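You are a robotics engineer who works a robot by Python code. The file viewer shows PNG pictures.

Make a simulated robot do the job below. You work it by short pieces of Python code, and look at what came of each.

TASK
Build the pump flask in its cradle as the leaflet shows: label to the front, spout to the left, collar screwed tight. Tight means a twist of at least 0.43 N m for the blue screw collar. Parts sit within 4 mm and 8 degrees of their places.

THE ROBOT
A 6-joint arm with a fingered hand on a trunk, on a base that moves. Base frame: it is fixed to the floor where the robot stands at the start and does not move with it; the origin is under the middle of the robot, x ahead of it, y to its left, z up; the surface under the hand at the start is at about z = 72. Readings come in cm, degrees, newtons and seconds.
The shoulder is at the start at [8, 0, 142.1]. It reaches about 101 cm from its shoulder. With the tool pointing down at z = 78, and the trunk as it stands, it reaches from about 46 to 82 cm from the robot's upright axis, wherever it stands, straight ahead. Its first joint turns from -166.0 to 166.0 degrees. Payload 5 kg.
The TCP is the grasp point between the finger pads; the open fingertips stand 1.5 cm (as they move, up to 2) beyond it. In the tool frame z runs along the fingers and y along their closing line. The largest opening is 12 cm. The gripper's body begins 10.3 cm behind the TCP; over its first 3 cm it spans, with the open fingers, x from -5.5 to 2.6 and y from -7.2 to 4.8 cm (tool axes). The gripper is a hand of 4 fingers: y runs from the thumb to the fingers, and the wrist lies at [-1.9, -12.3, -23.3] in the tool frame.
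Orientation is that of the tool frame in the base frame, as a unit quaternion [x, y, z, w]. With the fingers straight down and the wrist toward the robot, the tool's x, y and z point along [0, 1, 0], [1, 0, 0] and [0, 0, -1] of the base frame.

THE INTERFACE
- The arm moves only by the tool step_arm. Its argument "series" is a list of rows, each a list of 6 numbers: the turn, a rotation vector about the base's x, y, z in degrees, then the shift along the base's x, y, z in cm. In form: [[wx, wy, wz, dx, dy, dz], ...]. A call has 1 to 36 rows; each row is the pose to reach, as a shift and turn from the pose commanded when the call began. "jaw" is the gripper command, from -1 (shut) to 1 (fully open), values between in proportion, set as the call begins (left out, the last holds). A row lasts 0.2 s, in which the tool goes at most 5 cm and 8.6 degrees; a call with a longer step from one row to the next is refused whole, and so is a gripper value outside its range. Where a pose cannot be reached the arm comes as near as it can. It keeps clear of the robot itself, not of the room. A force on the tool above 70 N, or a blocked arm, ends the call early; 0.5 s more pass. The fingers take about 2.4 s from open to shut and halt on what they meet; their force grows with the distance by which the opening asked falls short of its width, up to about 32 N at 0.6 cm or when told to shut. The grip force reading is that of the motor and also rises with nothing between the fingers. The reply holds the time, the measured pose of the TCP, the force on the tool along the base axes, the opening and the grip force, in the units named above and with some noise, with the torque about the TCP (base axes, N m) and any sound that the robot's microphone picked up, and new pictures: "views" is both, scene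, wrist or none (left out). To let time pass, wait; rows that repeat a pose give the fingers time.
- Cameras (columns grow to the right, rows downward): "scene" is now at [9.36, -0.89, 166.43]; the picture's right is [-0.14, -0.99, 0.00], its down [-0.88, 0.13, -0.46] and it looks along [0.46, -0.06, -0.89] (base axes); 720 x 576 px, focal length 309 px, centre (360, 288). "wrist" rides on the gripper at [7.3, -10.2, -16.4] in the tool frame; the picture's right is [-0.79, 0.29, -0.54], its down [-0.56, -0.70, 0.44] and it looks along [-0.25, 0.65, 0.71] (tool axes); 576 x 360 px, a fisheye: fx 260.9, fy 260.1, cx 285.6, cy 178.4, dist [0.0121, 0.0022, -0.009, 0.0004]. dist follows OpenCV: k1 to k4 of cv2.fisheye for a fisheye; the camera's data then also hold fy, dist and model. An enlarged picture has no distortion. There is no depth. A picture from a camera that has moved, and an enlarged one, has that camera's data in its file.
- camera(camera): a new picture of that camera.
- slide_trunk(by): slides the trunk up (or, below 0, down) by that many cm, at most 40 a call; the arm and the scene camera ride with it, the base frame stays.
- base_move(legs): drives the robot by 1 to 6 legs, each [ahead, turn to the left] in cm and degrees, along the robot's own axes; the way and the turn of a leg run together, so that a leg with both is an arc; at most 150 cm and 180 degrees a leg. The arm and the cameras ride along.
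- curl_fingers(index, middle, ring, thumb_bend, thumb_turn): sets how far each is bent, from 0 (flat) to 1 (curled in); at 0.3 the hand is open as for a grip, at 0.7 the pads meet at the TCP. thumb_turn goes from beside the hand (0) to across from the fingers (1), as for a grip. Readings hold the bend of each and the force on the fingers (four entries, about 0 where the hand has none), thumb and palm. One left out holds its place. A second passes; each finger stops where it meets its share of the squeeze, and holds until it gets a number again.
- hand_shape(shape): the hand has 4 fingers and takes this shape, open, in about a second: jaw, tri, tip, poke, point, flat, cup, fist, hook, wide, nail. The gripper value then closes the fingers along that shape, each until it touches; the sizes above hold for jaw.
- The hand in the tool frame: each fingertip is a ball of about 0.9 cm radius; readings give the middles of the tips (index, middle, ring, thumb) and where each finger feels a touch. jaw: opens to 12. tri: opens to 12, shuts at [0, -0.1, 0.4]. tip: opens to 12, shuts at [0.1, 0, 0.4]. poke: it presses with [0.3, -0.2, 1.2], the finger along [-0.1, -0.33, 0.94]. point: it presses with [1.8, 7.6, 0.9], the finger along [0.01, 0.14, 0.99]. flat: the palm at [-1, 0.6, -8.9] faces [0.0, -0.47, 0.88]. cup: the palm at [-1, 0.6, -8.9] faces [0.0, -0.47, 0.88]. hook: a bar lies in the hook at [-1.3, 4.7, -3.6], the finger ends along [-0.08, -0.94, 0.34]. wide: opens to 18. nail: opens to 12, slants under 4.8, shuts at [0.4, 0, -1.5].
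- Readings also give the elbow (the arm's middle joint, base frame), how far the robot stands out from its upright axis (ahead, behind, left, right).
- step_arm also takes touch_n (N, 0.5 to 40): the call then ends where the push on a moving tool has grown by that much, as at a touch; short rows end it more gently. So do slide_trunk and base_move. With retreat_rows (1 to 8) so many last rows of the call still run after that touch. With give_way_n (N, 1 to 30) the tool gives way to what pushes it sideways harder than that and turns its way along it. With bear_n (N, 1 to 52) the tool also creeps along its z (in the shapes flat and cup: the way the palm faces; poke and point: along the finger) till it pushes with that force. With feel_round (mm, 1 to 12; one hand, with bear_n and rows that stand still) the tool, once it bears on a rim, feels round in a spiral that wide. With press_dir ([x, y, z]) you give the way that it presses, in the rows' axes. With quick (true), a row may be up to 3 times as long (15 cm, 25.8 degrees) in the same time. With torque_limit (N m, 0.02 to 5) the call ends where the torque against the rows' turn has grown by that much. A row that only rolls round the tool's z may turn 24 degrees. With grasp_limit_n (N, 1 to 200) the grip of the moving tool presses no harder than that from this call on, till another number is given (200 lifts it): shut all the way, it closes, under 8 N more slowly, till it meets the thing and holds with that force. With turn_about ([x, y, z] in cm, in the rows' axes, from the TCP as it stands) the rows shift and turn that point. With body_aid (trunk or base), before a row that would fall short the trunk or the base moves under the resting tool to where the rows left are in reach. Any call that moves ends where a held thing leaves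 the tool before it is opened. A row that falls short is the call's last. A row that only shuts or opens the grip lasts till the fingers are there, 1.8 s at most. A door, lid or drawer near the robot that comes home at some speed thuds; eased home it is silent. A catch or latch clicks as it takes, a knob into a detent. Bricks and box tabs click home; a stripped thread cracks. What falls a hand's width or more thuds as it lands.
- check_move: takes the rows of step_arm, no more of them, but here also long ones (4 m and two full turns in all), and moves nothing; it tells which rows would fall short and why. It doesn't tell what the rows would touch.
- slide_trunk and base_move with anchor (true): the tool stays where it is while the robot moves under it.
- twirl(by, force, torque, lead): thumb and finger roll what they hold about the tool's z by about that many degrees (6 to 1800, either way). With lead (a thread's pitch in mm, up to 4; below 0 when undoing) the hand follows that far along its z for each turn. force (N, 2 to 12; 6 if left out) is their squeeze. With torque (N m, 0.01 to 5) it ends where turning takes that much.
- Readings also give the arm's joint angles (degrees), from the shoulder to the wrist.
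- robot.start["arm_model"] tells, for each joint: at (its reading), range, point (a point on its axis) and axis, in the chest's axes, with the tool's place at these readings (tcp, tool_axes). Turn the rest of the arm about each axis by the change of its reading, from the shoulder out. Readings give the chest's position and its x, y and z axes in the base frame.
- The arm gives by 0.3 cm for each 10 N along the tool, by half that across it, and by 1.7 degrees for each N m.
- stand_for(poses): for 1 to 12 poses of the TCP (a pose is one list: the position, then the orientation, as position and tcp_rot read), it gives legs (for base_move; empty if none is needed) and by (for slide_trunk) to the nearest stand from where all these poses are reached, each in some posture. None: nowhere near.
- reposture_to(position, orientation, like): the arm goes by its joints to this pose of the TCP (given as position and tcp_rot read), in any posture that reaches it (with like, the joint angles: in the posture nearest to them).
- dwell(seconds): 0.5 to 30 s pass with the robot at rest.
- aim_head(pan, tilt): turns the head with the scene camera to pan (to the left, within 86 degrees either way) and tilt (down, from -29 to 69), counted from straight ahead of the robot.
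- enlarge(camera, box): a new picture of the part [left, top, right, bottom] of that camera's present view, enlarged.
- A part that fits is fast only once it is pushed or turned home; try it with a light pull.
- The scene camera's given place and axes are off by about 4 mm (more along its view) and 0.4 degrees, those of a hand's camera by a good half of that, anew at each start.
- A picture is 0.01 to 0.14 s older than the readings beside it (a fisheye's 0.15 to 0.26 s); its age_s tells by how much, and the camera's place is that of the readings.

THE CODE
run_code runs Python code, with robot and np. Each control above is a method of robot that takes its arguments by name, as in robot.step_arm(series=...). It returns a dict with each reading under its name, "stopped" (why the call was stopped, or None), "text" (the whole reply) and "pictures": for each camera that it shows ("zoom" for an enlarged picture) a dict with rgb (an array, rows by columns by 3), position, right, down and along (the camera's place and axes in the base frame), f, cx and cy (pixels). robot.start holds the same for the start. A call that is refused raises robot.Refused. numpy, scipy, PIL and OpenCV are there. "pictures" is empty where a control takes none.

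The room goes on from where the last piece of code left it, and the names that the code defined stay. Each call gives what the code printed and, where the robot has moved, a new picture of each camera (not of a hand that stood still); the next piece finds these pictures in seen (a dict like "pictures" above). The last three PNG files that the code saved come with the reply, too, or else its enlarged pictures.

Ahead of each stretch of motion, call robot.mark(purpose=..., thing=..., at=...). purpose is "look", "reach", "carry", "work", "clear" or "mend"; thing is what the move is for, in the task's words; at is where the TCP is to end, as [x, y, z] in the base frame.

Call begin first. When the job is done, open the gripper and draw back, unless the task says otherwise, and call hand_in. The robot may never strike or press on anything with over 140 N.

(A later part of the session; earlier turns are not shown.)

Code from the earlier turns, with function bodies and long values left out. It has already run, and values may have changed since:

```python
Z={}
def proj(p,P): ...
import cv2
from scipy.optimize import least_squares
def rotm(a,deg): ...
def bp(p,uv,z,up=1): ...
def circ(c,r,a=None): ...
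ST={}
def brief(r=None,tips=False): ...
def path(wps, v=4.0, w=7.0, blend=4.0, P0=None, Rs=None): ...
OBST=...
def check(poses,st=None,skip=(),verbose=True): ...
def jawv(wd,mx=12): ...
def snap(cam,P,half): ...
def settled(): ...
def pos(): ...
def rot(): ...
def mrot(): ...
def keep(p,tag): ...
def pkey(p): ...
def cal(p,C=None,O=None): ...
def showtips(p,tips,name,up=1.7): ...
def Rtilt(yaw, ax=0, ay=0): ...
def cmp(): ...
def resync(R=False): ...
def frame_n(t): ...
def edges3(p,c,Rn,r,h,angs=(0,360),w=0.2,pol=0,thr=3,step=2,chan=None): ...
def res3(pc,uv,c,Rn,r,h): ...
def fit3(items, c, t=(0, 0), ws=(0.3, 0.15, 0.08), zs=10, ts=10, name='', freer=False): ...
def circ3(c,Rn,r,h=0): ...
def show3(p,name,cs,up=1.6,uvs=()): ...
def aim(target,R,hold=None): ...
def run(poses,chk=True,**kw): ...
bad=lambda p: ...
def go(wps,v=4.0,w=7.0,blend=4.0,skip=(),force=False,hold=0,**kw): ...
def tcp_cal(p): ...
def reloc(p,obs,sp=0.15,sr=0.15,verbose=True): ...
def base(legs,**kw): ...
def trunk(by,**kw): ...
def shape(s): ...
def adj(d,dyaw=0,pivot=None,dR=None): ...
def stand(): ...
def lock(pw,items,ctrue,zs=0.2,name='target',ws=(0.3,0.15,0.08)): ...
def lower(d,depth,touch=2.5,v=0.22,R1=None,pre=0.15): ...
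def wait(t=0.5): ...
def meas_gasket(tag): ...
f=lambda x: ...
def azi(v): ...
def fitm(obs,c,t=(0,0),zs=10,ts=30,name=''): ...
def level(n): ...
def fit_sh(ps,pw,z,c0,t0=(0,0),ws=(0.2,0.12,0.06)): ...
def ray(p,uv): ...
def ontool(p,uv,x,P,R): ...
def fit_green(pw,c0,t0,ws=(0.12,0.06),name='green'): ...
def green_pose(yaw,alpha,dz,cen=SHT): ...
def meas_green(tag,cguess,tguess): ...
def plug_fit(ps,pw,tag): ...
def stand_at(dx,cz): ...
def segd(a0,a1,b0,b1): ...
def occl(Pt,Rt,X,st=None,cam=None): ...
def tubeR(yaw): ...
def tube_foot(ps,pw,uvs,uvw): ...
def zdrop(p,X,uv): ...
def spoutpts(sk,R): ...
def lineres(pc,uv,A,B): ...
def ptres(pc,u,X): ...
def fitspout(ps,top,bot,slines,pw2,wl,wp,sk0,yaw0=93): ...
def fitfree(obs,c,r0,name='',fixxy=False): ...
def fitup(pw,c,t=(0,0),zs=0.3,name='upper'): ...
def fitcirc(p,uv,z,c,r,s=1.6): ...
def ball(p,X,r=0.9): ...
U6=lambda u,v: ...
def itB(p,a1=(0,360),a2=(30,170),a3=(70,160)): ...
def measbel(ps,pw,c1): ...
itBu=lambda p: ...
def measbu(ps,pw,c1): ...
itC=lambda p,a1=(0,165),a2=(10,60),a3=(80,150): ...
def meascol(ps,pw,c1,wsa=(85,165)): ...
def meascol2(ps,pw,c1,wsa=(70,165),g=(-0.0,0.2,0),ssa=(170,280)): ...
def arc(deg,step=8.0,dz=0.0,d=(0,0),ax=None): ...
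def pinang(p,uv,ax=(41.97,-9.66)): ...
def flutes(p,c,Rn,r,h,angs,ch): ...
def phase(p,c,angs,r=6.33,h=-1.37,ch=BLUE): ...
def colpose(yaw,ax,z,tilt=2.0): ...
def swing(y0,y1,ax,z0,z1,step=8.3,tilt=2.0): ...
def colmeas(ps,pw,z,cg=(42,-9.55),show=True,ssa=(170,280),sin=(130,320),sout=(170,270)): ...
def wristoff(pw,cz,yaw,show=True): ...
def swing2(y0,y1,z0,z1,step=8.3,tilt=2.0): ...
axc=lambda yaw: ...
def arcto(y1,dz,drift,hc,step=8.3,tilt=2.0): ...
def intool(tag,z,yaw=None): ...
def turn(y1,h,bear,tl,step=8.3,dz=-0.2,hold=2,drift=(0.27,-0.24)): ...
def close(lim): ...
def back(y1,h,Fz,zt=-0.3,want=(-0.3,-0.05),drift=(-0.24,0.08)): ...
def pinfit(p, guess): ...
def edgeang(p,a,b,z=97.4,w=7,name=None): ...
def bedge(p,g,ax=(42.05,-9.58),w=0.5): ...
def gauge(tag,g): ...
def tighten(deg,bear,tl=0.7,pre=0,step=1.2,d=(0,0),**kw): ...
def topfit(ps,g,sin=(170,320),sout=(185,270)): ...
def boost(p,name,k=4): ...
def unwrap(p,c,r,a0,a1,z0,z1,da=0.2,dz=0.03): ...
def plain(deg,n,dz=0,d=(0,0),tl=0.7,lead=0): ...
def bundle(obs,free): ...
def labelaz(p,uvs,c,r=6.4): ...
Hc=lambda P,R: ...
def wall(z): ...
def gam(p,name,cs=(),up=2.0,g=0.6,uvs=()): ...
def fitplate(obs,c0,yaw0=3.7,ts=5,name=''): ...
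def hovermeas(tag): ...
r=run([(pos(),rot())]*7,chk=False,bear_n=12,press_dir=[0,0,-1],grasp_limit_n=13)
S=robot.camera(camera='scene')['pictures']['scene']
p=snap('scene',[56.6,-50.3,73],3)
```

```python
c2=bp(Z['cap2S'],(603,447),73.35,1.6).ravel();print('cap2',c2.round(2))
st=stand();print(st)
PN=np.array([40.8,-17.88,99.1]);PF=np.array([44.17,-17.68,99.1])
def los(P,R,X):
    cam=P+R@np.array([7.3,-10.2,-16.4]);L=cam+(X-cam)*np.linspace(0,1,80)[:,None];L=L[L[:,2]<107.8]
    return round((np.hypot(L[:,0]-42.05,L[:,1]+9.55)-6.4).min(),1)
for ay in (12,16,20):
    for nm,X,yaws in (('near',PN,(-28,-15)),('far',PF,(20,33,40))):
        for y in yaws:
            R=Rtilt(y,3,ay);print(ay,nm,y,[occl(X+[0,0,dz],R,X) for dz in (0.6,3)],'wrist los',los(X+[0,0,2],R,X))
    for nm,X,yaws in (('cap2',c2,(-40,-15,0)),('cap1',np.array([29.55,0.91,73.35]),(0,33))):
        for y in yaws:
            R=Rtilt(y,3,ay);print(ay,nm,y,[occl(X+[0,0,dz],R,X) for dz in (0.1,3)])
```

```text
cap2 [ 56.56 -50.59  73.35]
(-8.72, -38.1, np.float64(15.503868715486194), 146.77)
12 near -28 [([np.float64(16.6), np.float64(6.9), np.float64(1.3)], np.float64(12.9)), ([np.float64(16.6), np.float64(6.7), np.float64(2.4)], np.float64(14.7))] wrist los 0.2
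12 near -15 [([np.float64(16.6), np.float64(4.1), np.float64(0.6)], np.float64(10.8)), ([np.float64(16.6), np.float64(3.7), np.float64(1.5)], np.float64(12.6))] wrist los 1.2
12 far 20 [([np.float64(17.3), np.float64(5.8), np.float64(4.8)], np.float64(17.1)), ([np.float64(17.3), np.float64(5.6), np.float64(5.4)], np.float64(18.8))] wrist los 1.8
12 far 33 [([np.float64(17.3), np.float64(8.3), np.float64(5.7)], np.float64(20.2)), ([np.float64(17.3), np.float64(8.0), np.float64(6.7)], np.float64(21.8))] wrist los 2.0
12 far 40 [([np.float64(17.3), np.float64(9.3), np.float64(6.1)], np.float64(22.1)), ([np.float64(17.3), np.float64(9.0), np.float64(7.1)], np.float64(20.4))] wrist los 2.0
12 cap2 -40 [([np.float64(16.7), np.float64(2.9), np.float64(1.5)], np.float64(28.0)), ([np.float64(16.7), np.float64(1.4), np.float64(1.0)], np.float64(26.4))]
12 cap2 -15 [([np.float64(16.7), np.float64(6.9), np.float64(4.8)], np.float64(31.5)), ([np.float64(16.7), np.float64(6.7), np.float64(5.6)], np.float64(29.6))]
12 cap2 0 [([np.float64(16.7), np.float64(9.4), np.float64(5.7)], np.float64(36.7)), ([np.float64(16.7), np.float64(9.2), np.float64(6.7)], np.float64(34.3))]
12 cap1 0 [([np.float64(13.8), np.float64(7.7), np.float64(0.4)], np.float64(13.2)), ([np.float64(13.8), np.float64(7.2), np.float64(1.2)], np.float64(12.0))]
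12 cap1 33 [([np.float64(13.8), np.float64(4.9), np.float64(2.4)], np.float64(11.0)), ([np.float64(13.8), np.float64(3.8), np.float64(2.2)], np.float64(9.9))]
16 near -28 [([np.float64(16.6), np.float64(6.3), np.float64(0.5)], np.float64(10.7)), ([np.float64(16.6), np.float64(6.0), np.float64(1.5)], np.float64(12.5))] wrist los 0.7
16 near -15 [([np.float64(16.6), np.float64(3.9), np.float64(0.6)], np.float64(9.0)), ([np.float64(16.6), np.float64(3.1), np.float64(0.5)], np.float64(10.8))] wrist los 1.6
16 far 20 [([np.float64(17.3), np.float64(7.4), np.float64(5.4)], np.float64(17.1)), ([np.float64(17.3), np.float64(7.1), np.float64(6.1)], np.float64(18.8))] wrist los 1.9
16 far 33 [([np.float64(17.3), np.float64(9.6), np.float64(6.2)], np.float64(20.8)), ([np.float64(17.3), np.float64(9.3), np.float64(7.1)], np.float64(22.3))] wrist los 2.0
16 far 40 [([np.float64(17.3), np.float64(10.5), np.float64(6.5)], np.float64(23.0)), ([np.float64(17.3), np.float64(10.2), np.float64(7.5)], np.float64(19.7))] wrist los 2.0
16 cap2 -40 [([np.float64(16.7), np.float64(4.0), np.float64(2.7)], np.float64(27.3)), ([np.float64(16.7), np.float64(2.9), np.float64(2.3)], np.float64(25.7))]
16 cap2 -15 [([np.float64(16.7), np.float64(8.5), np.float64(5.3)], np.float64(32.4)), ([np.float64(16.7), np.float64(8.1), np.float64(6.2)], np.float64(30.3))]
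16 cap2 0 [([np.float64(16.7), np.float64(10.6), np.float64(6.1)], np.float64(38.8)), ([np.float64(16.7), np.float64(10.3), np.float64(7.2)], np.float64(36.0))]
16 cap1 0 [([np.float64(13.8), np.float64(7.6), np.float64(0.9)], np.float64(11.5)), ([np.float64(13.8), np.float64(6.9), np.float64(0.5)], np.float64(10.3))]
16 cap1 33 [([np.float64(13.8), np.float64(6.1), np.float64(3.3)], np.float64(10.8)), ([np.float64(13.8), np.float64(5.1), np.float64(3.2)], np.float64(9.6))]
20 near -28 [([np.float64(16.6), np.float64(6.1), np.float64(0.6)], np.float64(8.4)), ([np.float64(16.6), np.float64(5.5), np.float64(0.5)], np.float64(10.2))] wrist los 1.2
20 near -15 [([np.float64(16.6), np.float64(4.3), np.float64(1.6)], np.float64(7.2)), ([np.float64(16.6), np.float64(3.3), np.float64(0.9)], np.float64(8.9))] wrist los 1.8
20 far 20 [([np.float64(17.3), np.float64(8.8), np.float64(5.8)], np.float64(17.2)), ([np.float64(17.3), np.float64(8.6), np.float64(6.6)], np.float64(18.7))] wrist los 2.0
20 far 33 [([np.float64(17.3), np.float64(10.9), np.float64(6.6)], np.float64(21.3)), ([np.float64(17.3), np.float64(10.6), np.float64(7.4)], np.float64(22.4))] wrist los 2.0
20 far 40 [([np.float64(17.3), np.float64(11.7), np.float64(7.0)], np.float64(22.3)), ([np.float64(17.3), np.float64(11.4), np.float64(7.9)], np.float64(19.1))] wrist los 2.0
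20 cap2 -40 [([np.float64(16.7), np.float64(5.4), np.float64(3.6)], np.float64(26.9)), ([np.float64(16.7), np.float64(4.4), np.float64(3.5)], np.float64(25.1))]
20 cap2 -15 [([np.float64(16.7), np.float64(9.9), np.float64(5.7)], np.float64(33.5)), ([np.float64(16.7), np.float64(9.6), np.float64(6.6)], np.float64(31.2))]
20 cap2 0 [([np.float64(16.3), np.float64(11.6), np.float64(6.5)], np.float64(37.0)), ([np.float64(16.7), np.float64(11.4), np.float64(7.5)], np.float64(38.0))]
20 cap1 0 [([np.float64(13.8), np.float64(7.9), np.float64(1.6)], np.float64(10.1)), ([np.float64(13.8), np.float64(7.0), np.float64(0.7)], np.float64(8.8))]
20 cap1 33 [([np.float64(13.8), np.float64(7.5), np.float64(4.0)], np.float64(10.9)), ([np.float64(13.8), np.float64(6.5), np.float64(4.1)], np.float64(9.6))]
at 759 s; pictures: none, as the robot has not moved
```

```python
resync(R=True);P0,R0=pos(),rot()
Pout=np.array([46.0,-28.0,103.0]);Rc=Rtilt(-3,3,15)
robot.mark(purpose='clear',thing='black handle',at=[float(x) for x in Pout])
ps_=[(P0+[0,0,0.3],R0),(P0+[0,0,0.4],R0),(P0+[0,-0.05,0.45],R0)]+path([(P0+[0,-0.8,3.6],R0),(P0+[0.6,-4.5,5.2],Rtilt(2,1,6)),(Pout,Rtilt(0,2,11))],v=1.8,w=4,blend=1.5,P0=P0+[0,-0.05,0.45])
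print(check(ps_,skip=('bracket','stack')))
r=run(ps_,jaw=jawv(7.8),grasp_limit_n=200);brief(r)
r=shape('tip')
ps=snap('scene',[42.6,-18.5,95],9);pw=snap('wrist',[42.6,-18.5,96],8);keep(ps,'s195');keep(pw,'w195')
show3(ps,'a.png',[np.array([PN,PF])]);show3(pw,'b.png',[np.array([PN,PF])])
```

```text
n 13 joint margin (np.float64(16.5), 0, [-11.0, 1.0, 0.0, 122.0, -15.0, -89.0, 19.0]) arm clear (np.float64(14.6), 0, 'palm', 'spoutbar') open-finger clear (np.float64(15.7), 0, 'spoutbar')
True
t761.8 p[46.17, -27.94, 102.49] yaw-0.2 zax[ 1.5 10.4] F[-0.9, -0.4, 0.2] T[-0.01, 0.01, -0.04] w7.7 gf0.1 ff[0.1, 0.0, 0.0, 0.0, 0.1, 0.0] stop=None
   > joints allow a turn about the tool's z of: [60.0, -90.0]
t762.7 p[46.16, -27.95, 102.49] yaw-0.5 zax[ 1.8 10.3] F[-0.2, -0.1, 1.0] T[-0.02, 0.0, -0.03] w11.8 gf0.0 ff[0.1, 0.1, 0.0, 0.0, 0.0, 0.0] stop=None
   tips [[-0.03, 6.73, 0.37], [-1.2, -0.38, -5.29], [-3.28, -0.91, -6.56], [-0.06, -6.96, 0.2]] bend [0.31, 0.92, 0.95, 0.3, 0.97]
at 763 s; pictures: scene, wrist, a.png, b.png
```

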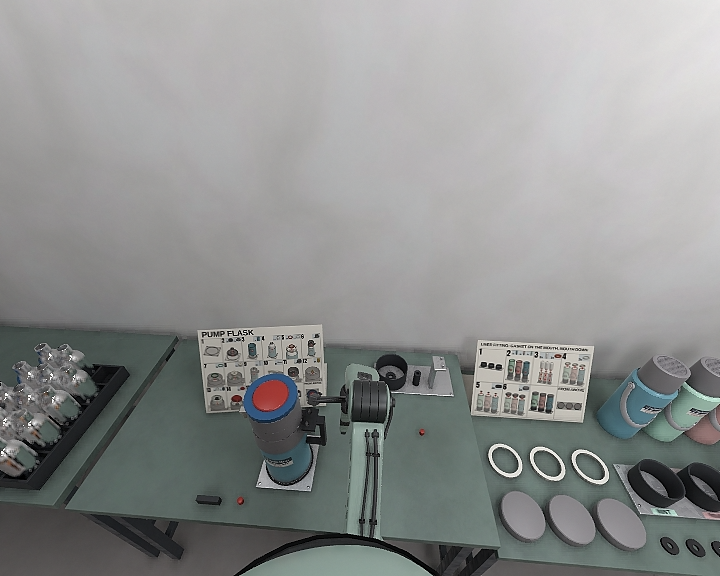

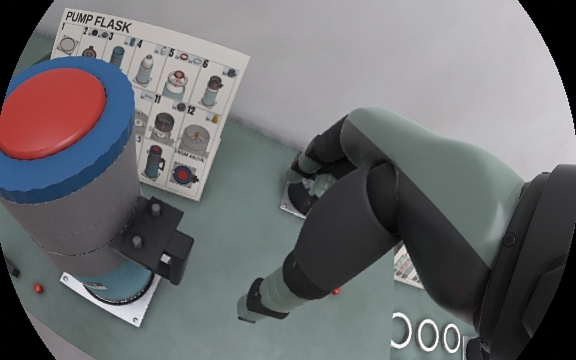

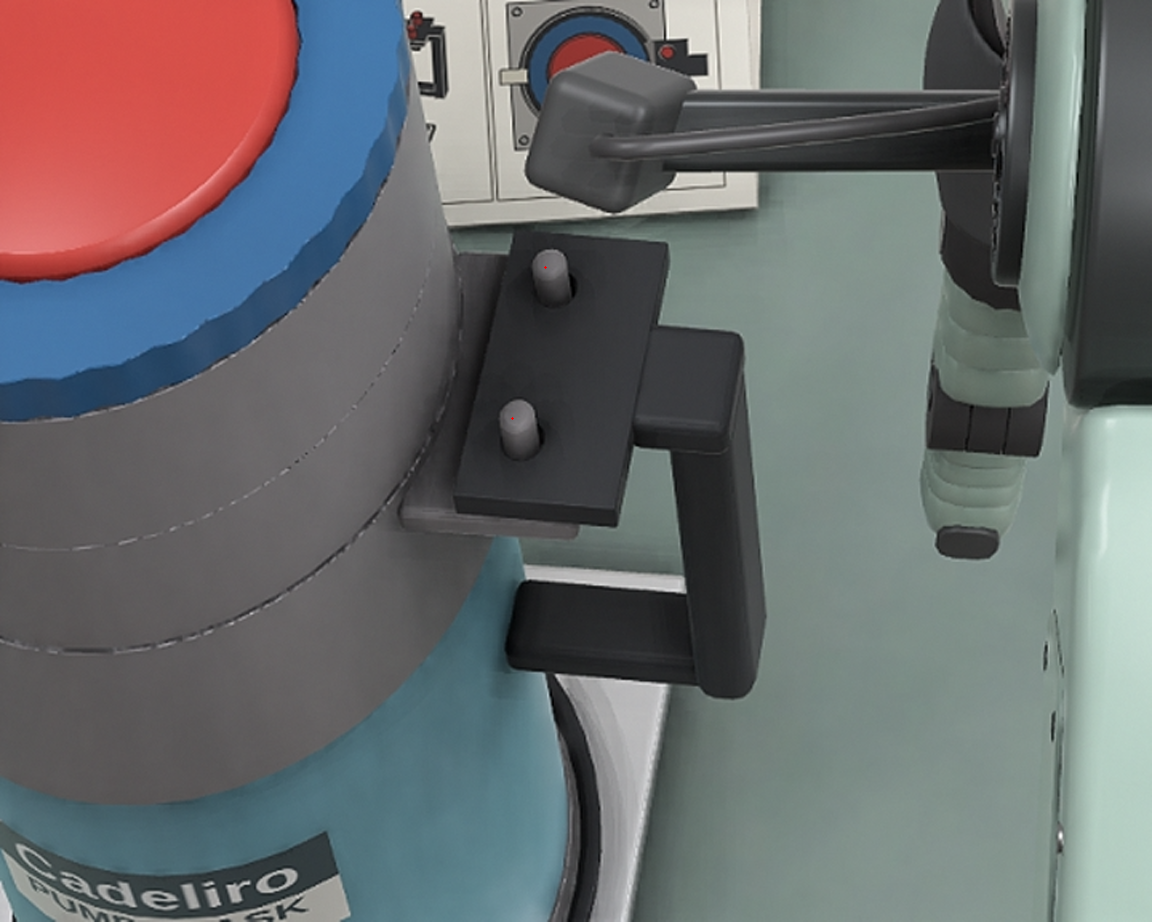

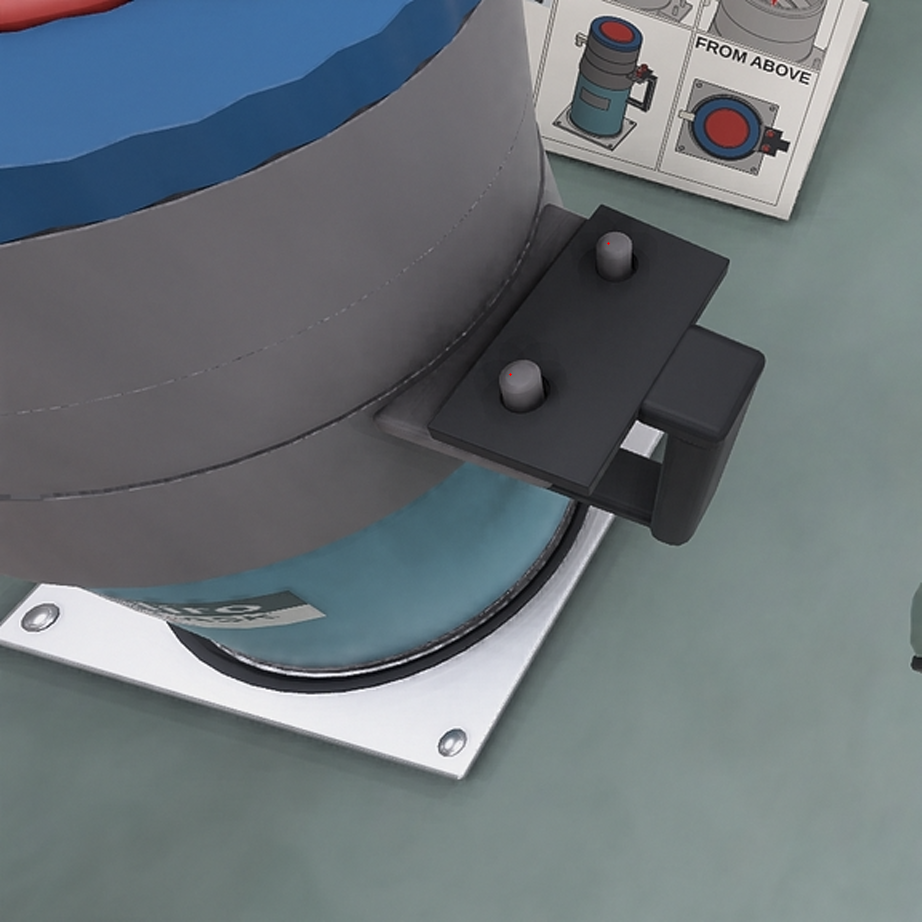

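```python
obsP={'fi':[(ps,(514,231)),(pw,(602,205))],'fo':[(ps,(669,243)),(pw,(729,260))],'no':[(ps,(617,512)),(pw,(591,488))],'ni':[(ps,(456,497)),(pw,(428,428))],'pf':[(ps,(549,261)),(pw,(615,241))],'pn':[(ps,(517,411)),(pw,(521,371))]}
obsP['pf'].append((Z['s186'],(831,441)));obsP['pn'].append((Z['s186'],(805,564)))
PB_=bundle(obsP,[pw])
for k,v in PB_.items(): print(k,v.round(2))
print('len',np.linalg.norm(PB_['fi']-PB_['ni']).round(2),np.linalg.norm(PB_['fo']-PB_['no']).round(2),'wid',np.linalg.norm(PB_['fi']-PB_['fo']).round(2),np.linalg.norm(PB_['ni']-PB_['no']).round(2),'pins',np.linalg.norm(PB_['pf']-PB_['pn']).round(2))
OBST['bracket']=('cyl',42.7,-19.0,4.0,99.5);OBST['handle']=('cyl',76.2,-56,4,86.6)
resync(R=True)
Rc=Rtilt(-5,3,15);Ph=c2+[0,0,3.0]
robot.mark(purpose='reach',thing='red cap',at=[float(c2[0]),float(c2[1]),73.5])
r=go([(np.array([54,-45,86]),Rc),(Ph,Rc)],v=4,blend=5,jaw=jawv(3.4),hold=3);brief(r,True)
P,R=settled();print(P.round(2))
ps=snap('scene',c2+[0,0,1],4.5);pw=snap('wrist',c2+[0,0,1],4.5);keep(ps,'s196');keep(pw,'w196')
TB=P+np.array(ST['fingertips'])[[0,3]]@R.T;print(TB.round(2))
for p,n in ((ps,'a.png'),(pw,'b.png')): show3(p,n,[np.vstack([ball(p,x) for x in TB]),np.vstack([circ(c2,0.62),circ(c2-[0,0,1.35],0.8)])])
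```

```text
rms 0.015 offsets [-0.17 -0.03  0.4 ]
fi [ 45.42 -16.55  98.12]
fo [ 45.37 -20.01  98.57]
no [ 39.65 -20.3   98.14]
ni [ 39.4  -17.    98.36]
pf [ 44.12 -17.79  99.43]
pn [ 40.83 -17.96  99.31]
len 6.04 5.74 wid 3.48 3.32 pins 3.3
n 12 joint margin (np.float64(16.6), 1, [18.0, 1.0, 0.0, 122.0, 10.0, -84.0, 5.0]) arm clear (np.float64(10.0), 11, 'palm', 'table') open-finger clear (np.float64(5.5), 0, 'bracket')
t765.8 p[56.59, -50.43, 76.53] yaw-4.8 zax[ 4.3 14.8] F[-0.2, 0.2, 0.4] T[0.02, -0.03, 0.02] w3.42 gf0.1 ff[0.0, 0.0, 0.0, 0.1, 0.0, 0.0] stop=None
   > mean force: [0.12, 0.19, -0.42]
   > joints allow a turn about the tool's z of: [110.0, -40.0]
t765.8 p[56.59, -50.43, 76.53] yaw-4.8 zax[ 4.3 14.8] F[-0.2, 0.2, 0.4] T[0.02, -0.03, 0.02] w3.42 gf0.1 ff[0.0, 0.0, 0.0, 0.1, 0.0, 0.0] stop=None
   tips [[0.19, 2.65, 0.54], [-1.21, -0.43, -5.51], [-3.27, -0.82, -6.48], [0.08, -2.67, 0.36]] bend [0.58, 0.93, 0.95, 0.59, 1.0]
   > mean force: [0.12, 0.19, -0.42]
   > joints allow a turn about the tool's z of: [110.0, -40.0]
[ 56.46 -50.56  76.41]
[[ 59.14 -50.46  76.08]
 [ 53.83 -50.17  75.95]]
at 766 s; pictures: scene, wrist, a.png, b.png
```

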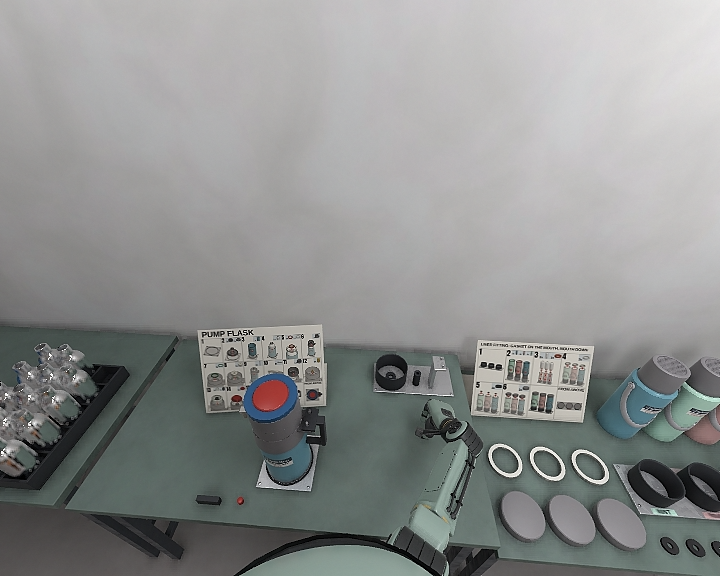

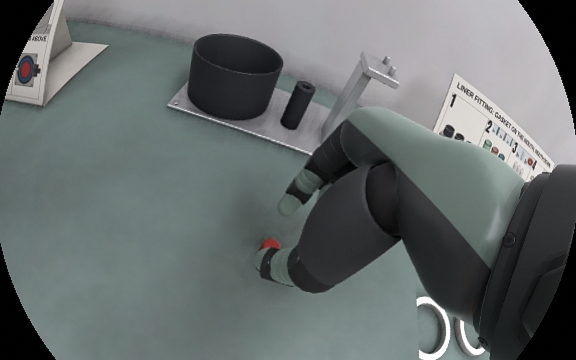

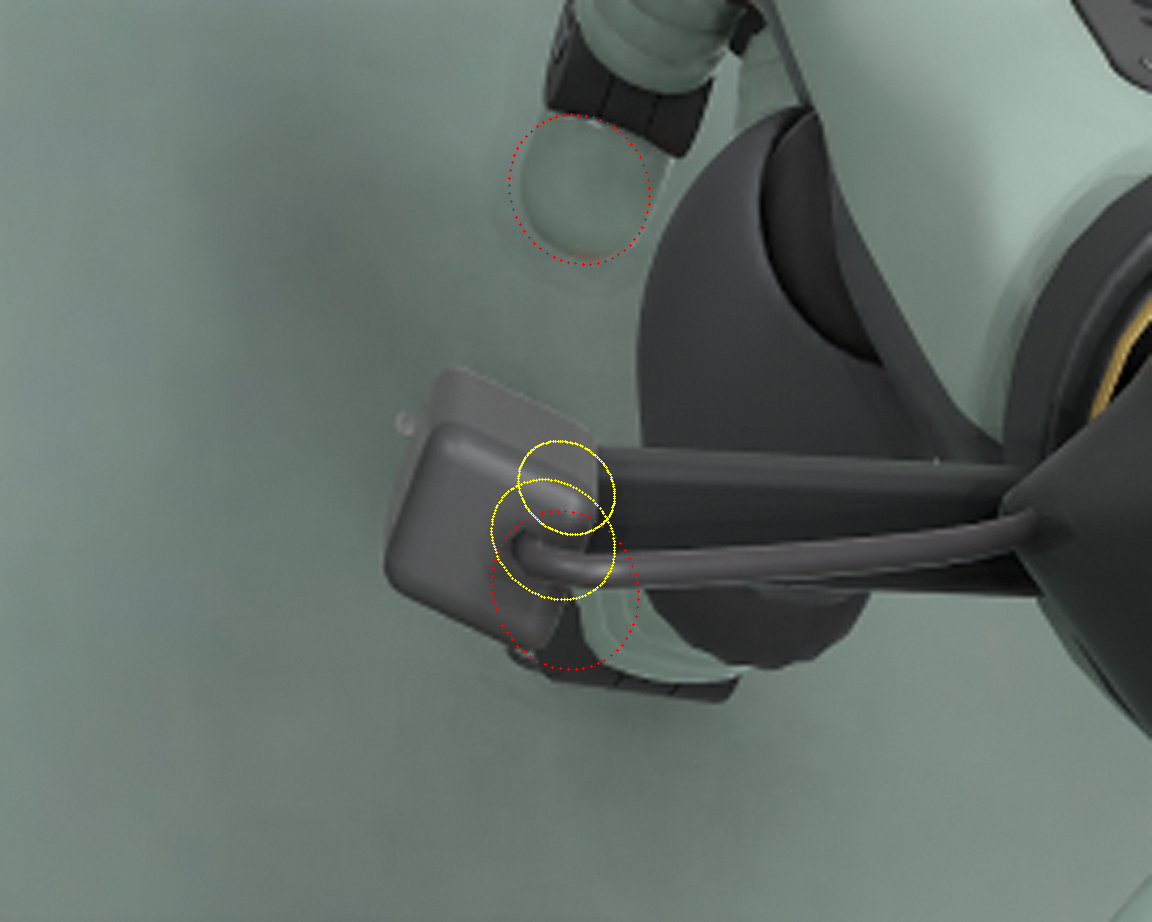

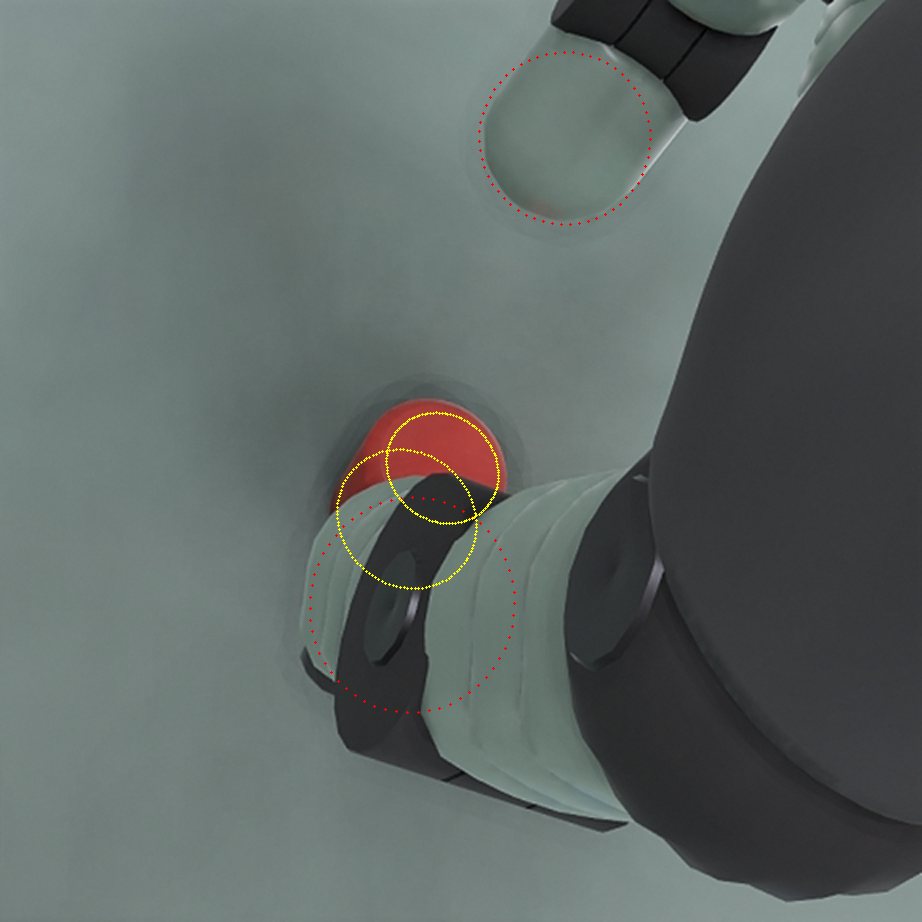

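```python
resync()
P0=pos();d=np.array([0.08,-0.22,0])
ps_=path([(P0+d+[0,0,-1.2],rot()),(P0+d+[0,0,-2.85],rot())],v=0.5,blend=0.5)
r=run(ps_+[ps_[-1]]*2,jaw=jawv(2.8),touch_n=2.5,chk=False);brief(r,True)
P,R=settled();print(P.round(2))
ps=snap('scene',c2,4);pw=snap('wrist',c2,3.5);keep(ps,'s197');keep(pw,'w197')
TB=P+np.array(r['fingertips'])[[0,3]]@R.T;print(TB.round(2))
for p,n in ((ps,'a.png'),(pw,'b.png')): show3(p,n,[np.vstack([ball(p,x) for x in TB]),np.vstack([circ(c2,0.62),circ(c2-[0,0,1.35],0.8)])])
```

```text
t768.1 p[56.78, -50.72, 73.75] yaw-4.7 zax[ 4.1 14.8] F[0.5, -0.5, 1.5] T[-0.01, 0.03, -0.02] w2.84 gf0.1 ff[0.0, 0.1, 0.1, 0.0, 0.8, 0.0] stop=stopped in row 9: the force on the tool changed by as much as was asked; the commanded pose now lies on the row's line, as far along as the tool got
   tips [[0.04, 2.25, 0.49], [-1.06, -0.46, -5.56], [-3.18, -0.82, -6.52], [-0.03, -2.36, 0.34]] bend [0.6, 0.93, 0.95, 0.6, 1.0]
   > touch: [-, -, -, [-0.71, -2.58, 1.41]]
   > joints allow a turn about the tool's z of: [100.0, -20.0]
   > stopped in row 9: the force on the tool changed by as much as was asked; the commanded pose now lies on the row's line, as far along as the tool got
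[ 56.76 -50.84  73.75]
[[ 59.03 -50.86  73.41]
 [ 54.43 -50.58  73.28]]
at 768 s; pictures: scene, wrist, a.png, b.png
```

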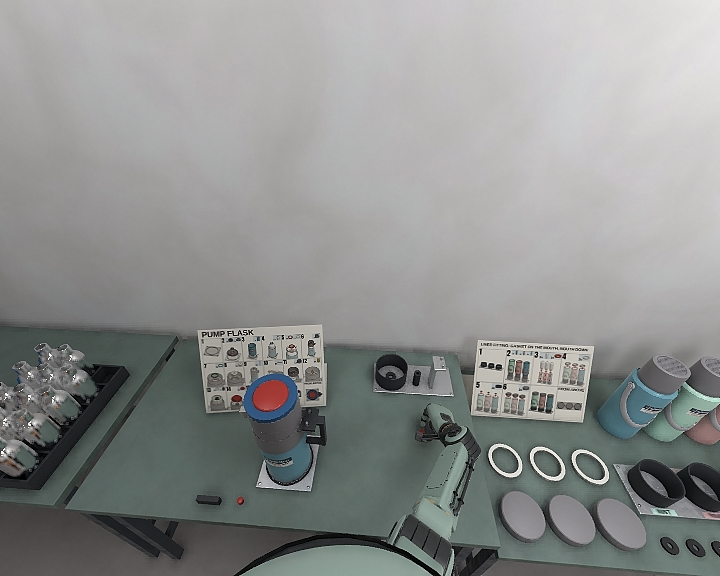

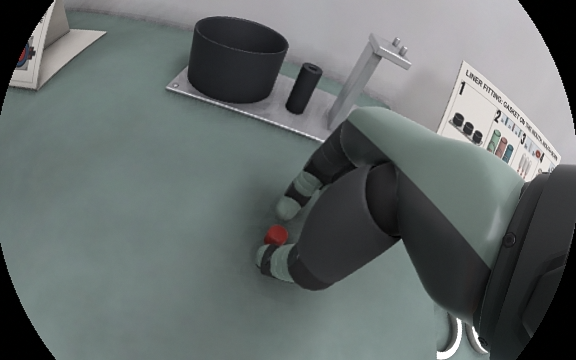

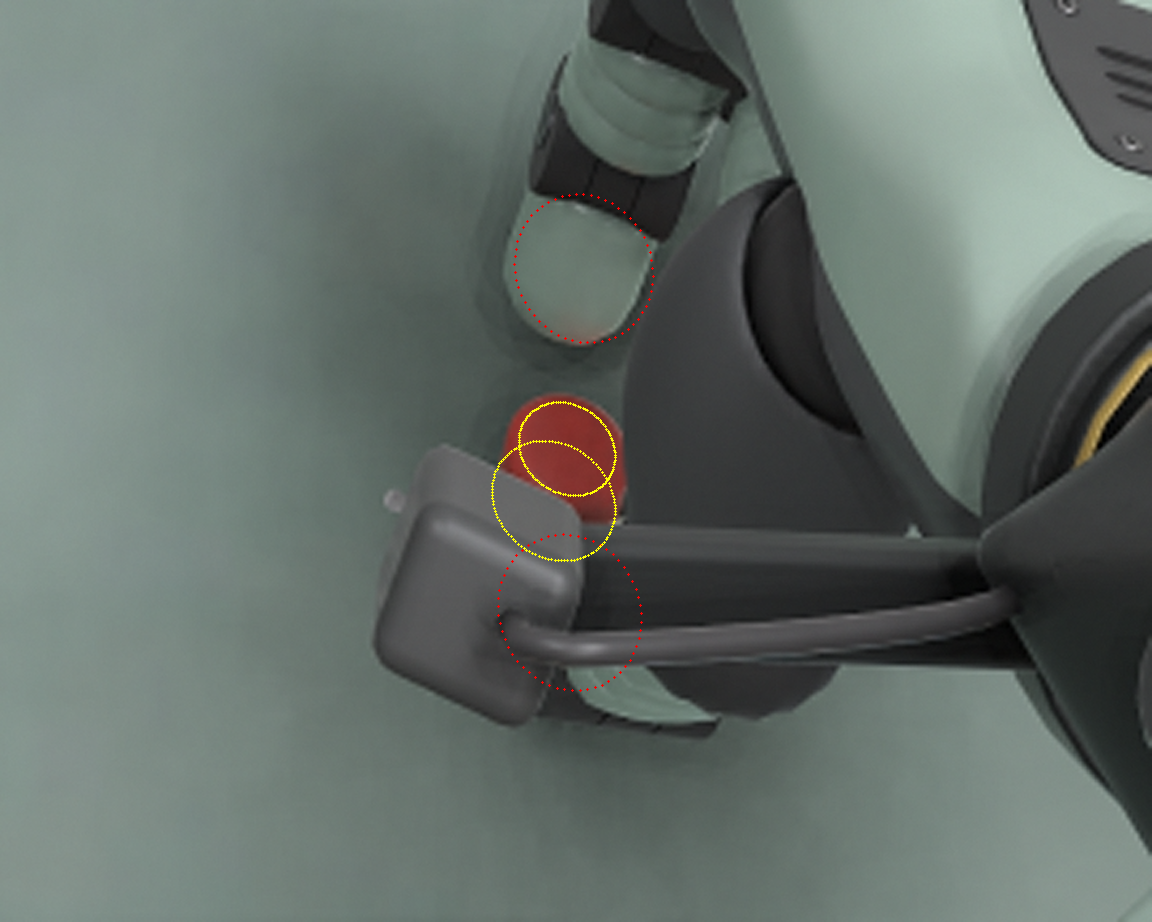

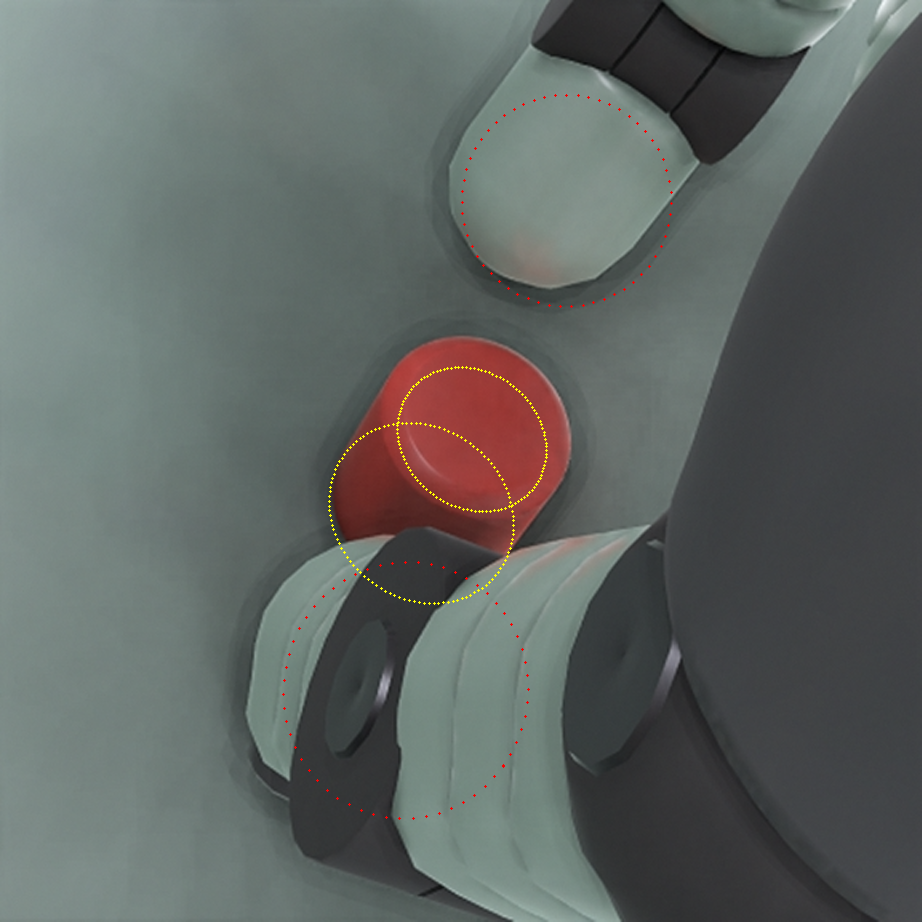

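```python
def redmask_edges(p,thr=None):
    im=p['rgb'].astype(float);m=im[...,0]-im[...,1]
    thr=thr or 25
    m=cv2.resize(m,None,fx=3,fy=3,interpolation=cv2.INTER_CUBIC)
    cs,_=cv2.findContours((m>thr).astype(np.uint8),cv2.RETR_EXTERNAL,cv2.CHAIN_APPROX_NONE)
    cs=sorted(cs,key=len,reverse=True);return [(c[:,0,:]+0.5)/3-0.5 for c in cs]
def cappts(c,Rn,r,h,ch):
    a=np.radians(np.arange(0,360,4));e=np.c_[np.cos(a),np.sin(a),0*a];out=[e*r]
    for t in np.radians([0,22,45,68,90]): out.append(e*(r-ch+ch*np.cos(t))+[0,0,h-ch+ch*np.sin(t)])
    return c+np.vstack(out)@Rn.T
def silres(pc,uv,X):
    from scipy.spatial import ConvexHull
    q=proj(pc,X);H=ConvexHull(q);d=(uv@H.equations[:,:2].T+H.equations[:,2]).max(1)
    return d*np.linalg.norm(X.mean(0)-pc['position'])/pc['f']
E1=redmask_edges(Z['cap2S'],15)[0][::12]
E2=redmask_edges(Z['w197'],22)[0][::12];E2=E2[E2[:,1]<520/1.6]
E3=redmask_edges(Z['cap2W'],22)[0][::6]
def f(x):
    c=np.r_[x[:2],72.0];a=(np.eye(3),x[2],x[3],x[4])
    return np.r_[silres(cal(Z['cap2S']),E1,cappts(c,*a)),silres(cal(Z['w197']),E2,cappts(np.r_[x[5:7],72.07],*a))]
s=least_squares(f,[56.56,-50.59,0.8,1.4,0.2,56.6,-50.6],loss='soft_l1',f_scale=0.02);print(s.x.round(3),s.fun.std().round(3))
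CAPD=s.x[2:5].copy();c2w=np.r_[s.x[5:7],72.07]
show3(Z['cap2S'],'a.png',[cappts(np.r_[s.x[:2],72.0],np.eye(3),*CAPD)[np.r_[0:90,450:540]]],uvs=[E1]);show3(Z['w197'],'b.png',[cappts(c2w,np.eye(3),*CAPD)[np.r_[0:90,450:540]]],uvs=[E2]);show3(Z['cap2W'],'c.png',[])
```

```text
[ 5.6481e+01 -5.0588e+01  7.9400e-01  1.4040e+00 -1.3000e-02  5.6585e+01
 -5.0561e+01] 0.008
at 768 s; pictures: a.png, b.png, c.png
```

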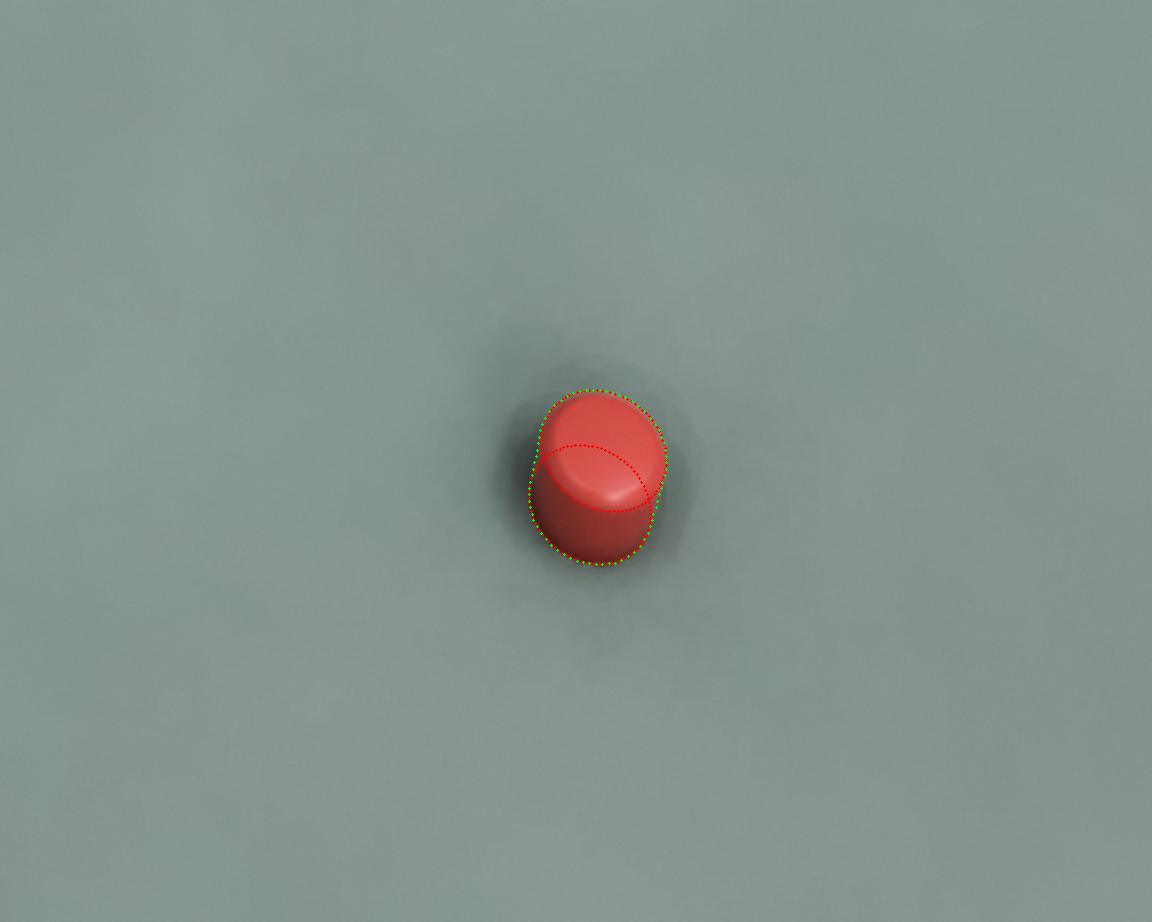

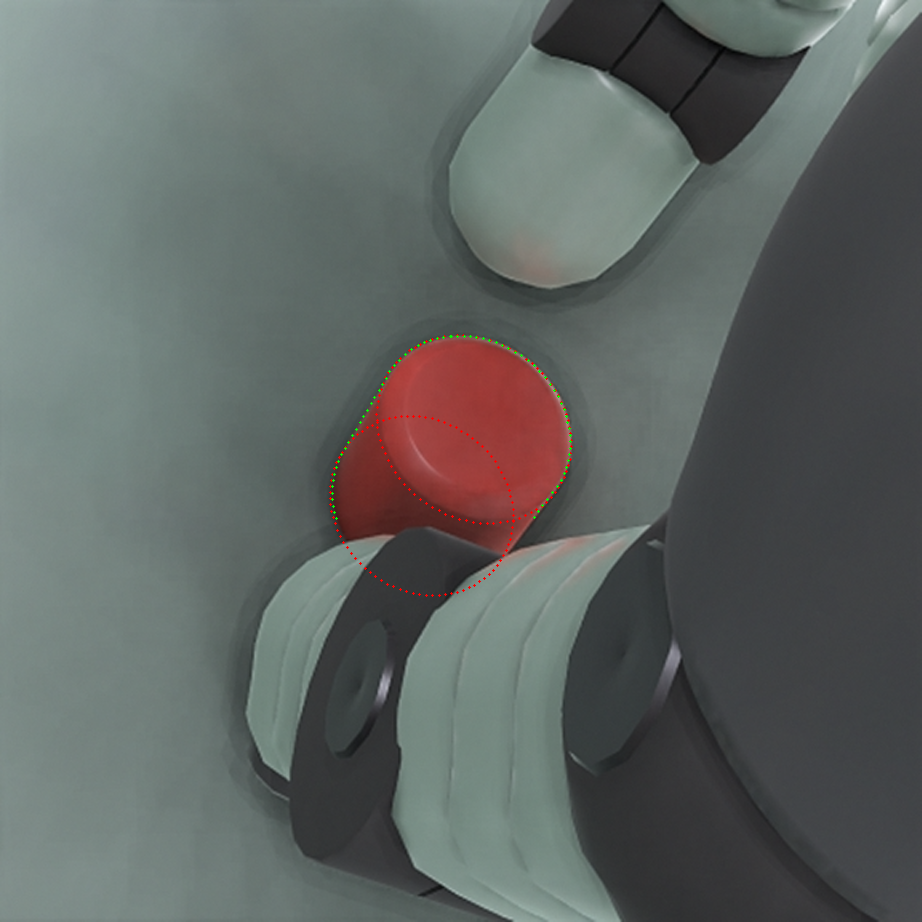

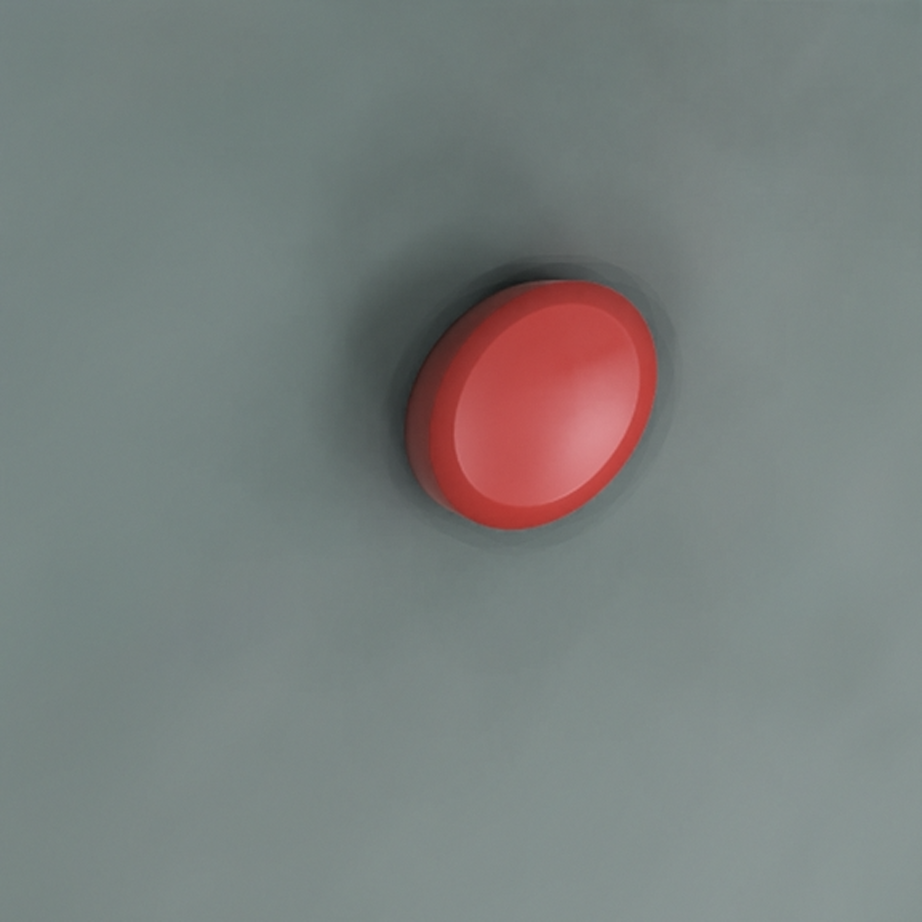

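```python
resync(R=True)
R0=rot();pv=pos()+R0@np.array([-0.71,-2.58,1.41])
dR=rotm(-np.r_[R0[:2,0]/np.linalg.norm(R0[:2,0]),0],-1.7)
P1,R1=adj([-0.1,0.05,0.02],pivot=pv,dR=dR);print((P1-pos()).round(2),(R1@[0,2.25,0.5]-R0@[0,2.25,0.5]+P1-pos()).round(2))
r=run([((pos()+P1)/2,R1),(P1,R1),(P1,R1)],chk=False,jaw=-1,grasp_limit_n=5);brief(r,True)
for i in range(3):
    if r['finger forces'][0]>2.5 and r['finger forces'][4]>2.5: break
    r=wait(0.5)
P,R=settled();print(P.round(2))
ps=snap('scene',c2,4);pw=snap('wrist',c2,3.5);keep(ps,'s198');keep(pw,'w198')
show3(ps,'a.png',[]);show3(pw,'b.png',[cappts(c2w,np.eye(3),*CAPD)[np.r_[0:90,450:540]]])
```

```text
[-0.05  0.05 -0.05] [-0.06  0.05 -0.12]
t769.2 p[56.77, -50.53, 73.71] yaw-4.7 zax[ 2.7 15. ] F[0.5, -0.4, -0.2] T[-0.01, 0.01, 0.0] w1.15 gf4.9 ff[2.3, 0.1, 0.1, 0.0, 2.2, 0.0] stop=None
   tips [[0.23, 1.38, 0.54], [-1.05, -0.43, -5.6], [-3.16, -0.8, -6.63], [-0.03, -1.73, 0.44]] bend [0.65, 0.93, 0.95, 0.65, 1.0]
   > touch: [[0.11, 0.74, 0.56], -, -, [-0.15, -0.91, 0.4]]
   > joints allow a turn about the tool's z of: [90.0, -20.0]
t769.7 p[56.75, -50.52, 73.68] yaw-4.7 zax[ 2.7 15. ] F[-0.2, -0.9, -0.5] T[0.01, 0.02, 0.01] w1.25 gf4.8 ff[4.8, 0.0, 0.0, 0.0, 4.7, 0.0] stop=None
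   > mean force: [-0.12, 0.02, -0.12]
   > touch: [[0.09, 0.71, 0.41], -, -, [-0.11, -0.8, 0.4]]
[ 56.57 -50.75  73.65]
at 770 s; pictures: scene, wrist, a.png, b.png
```

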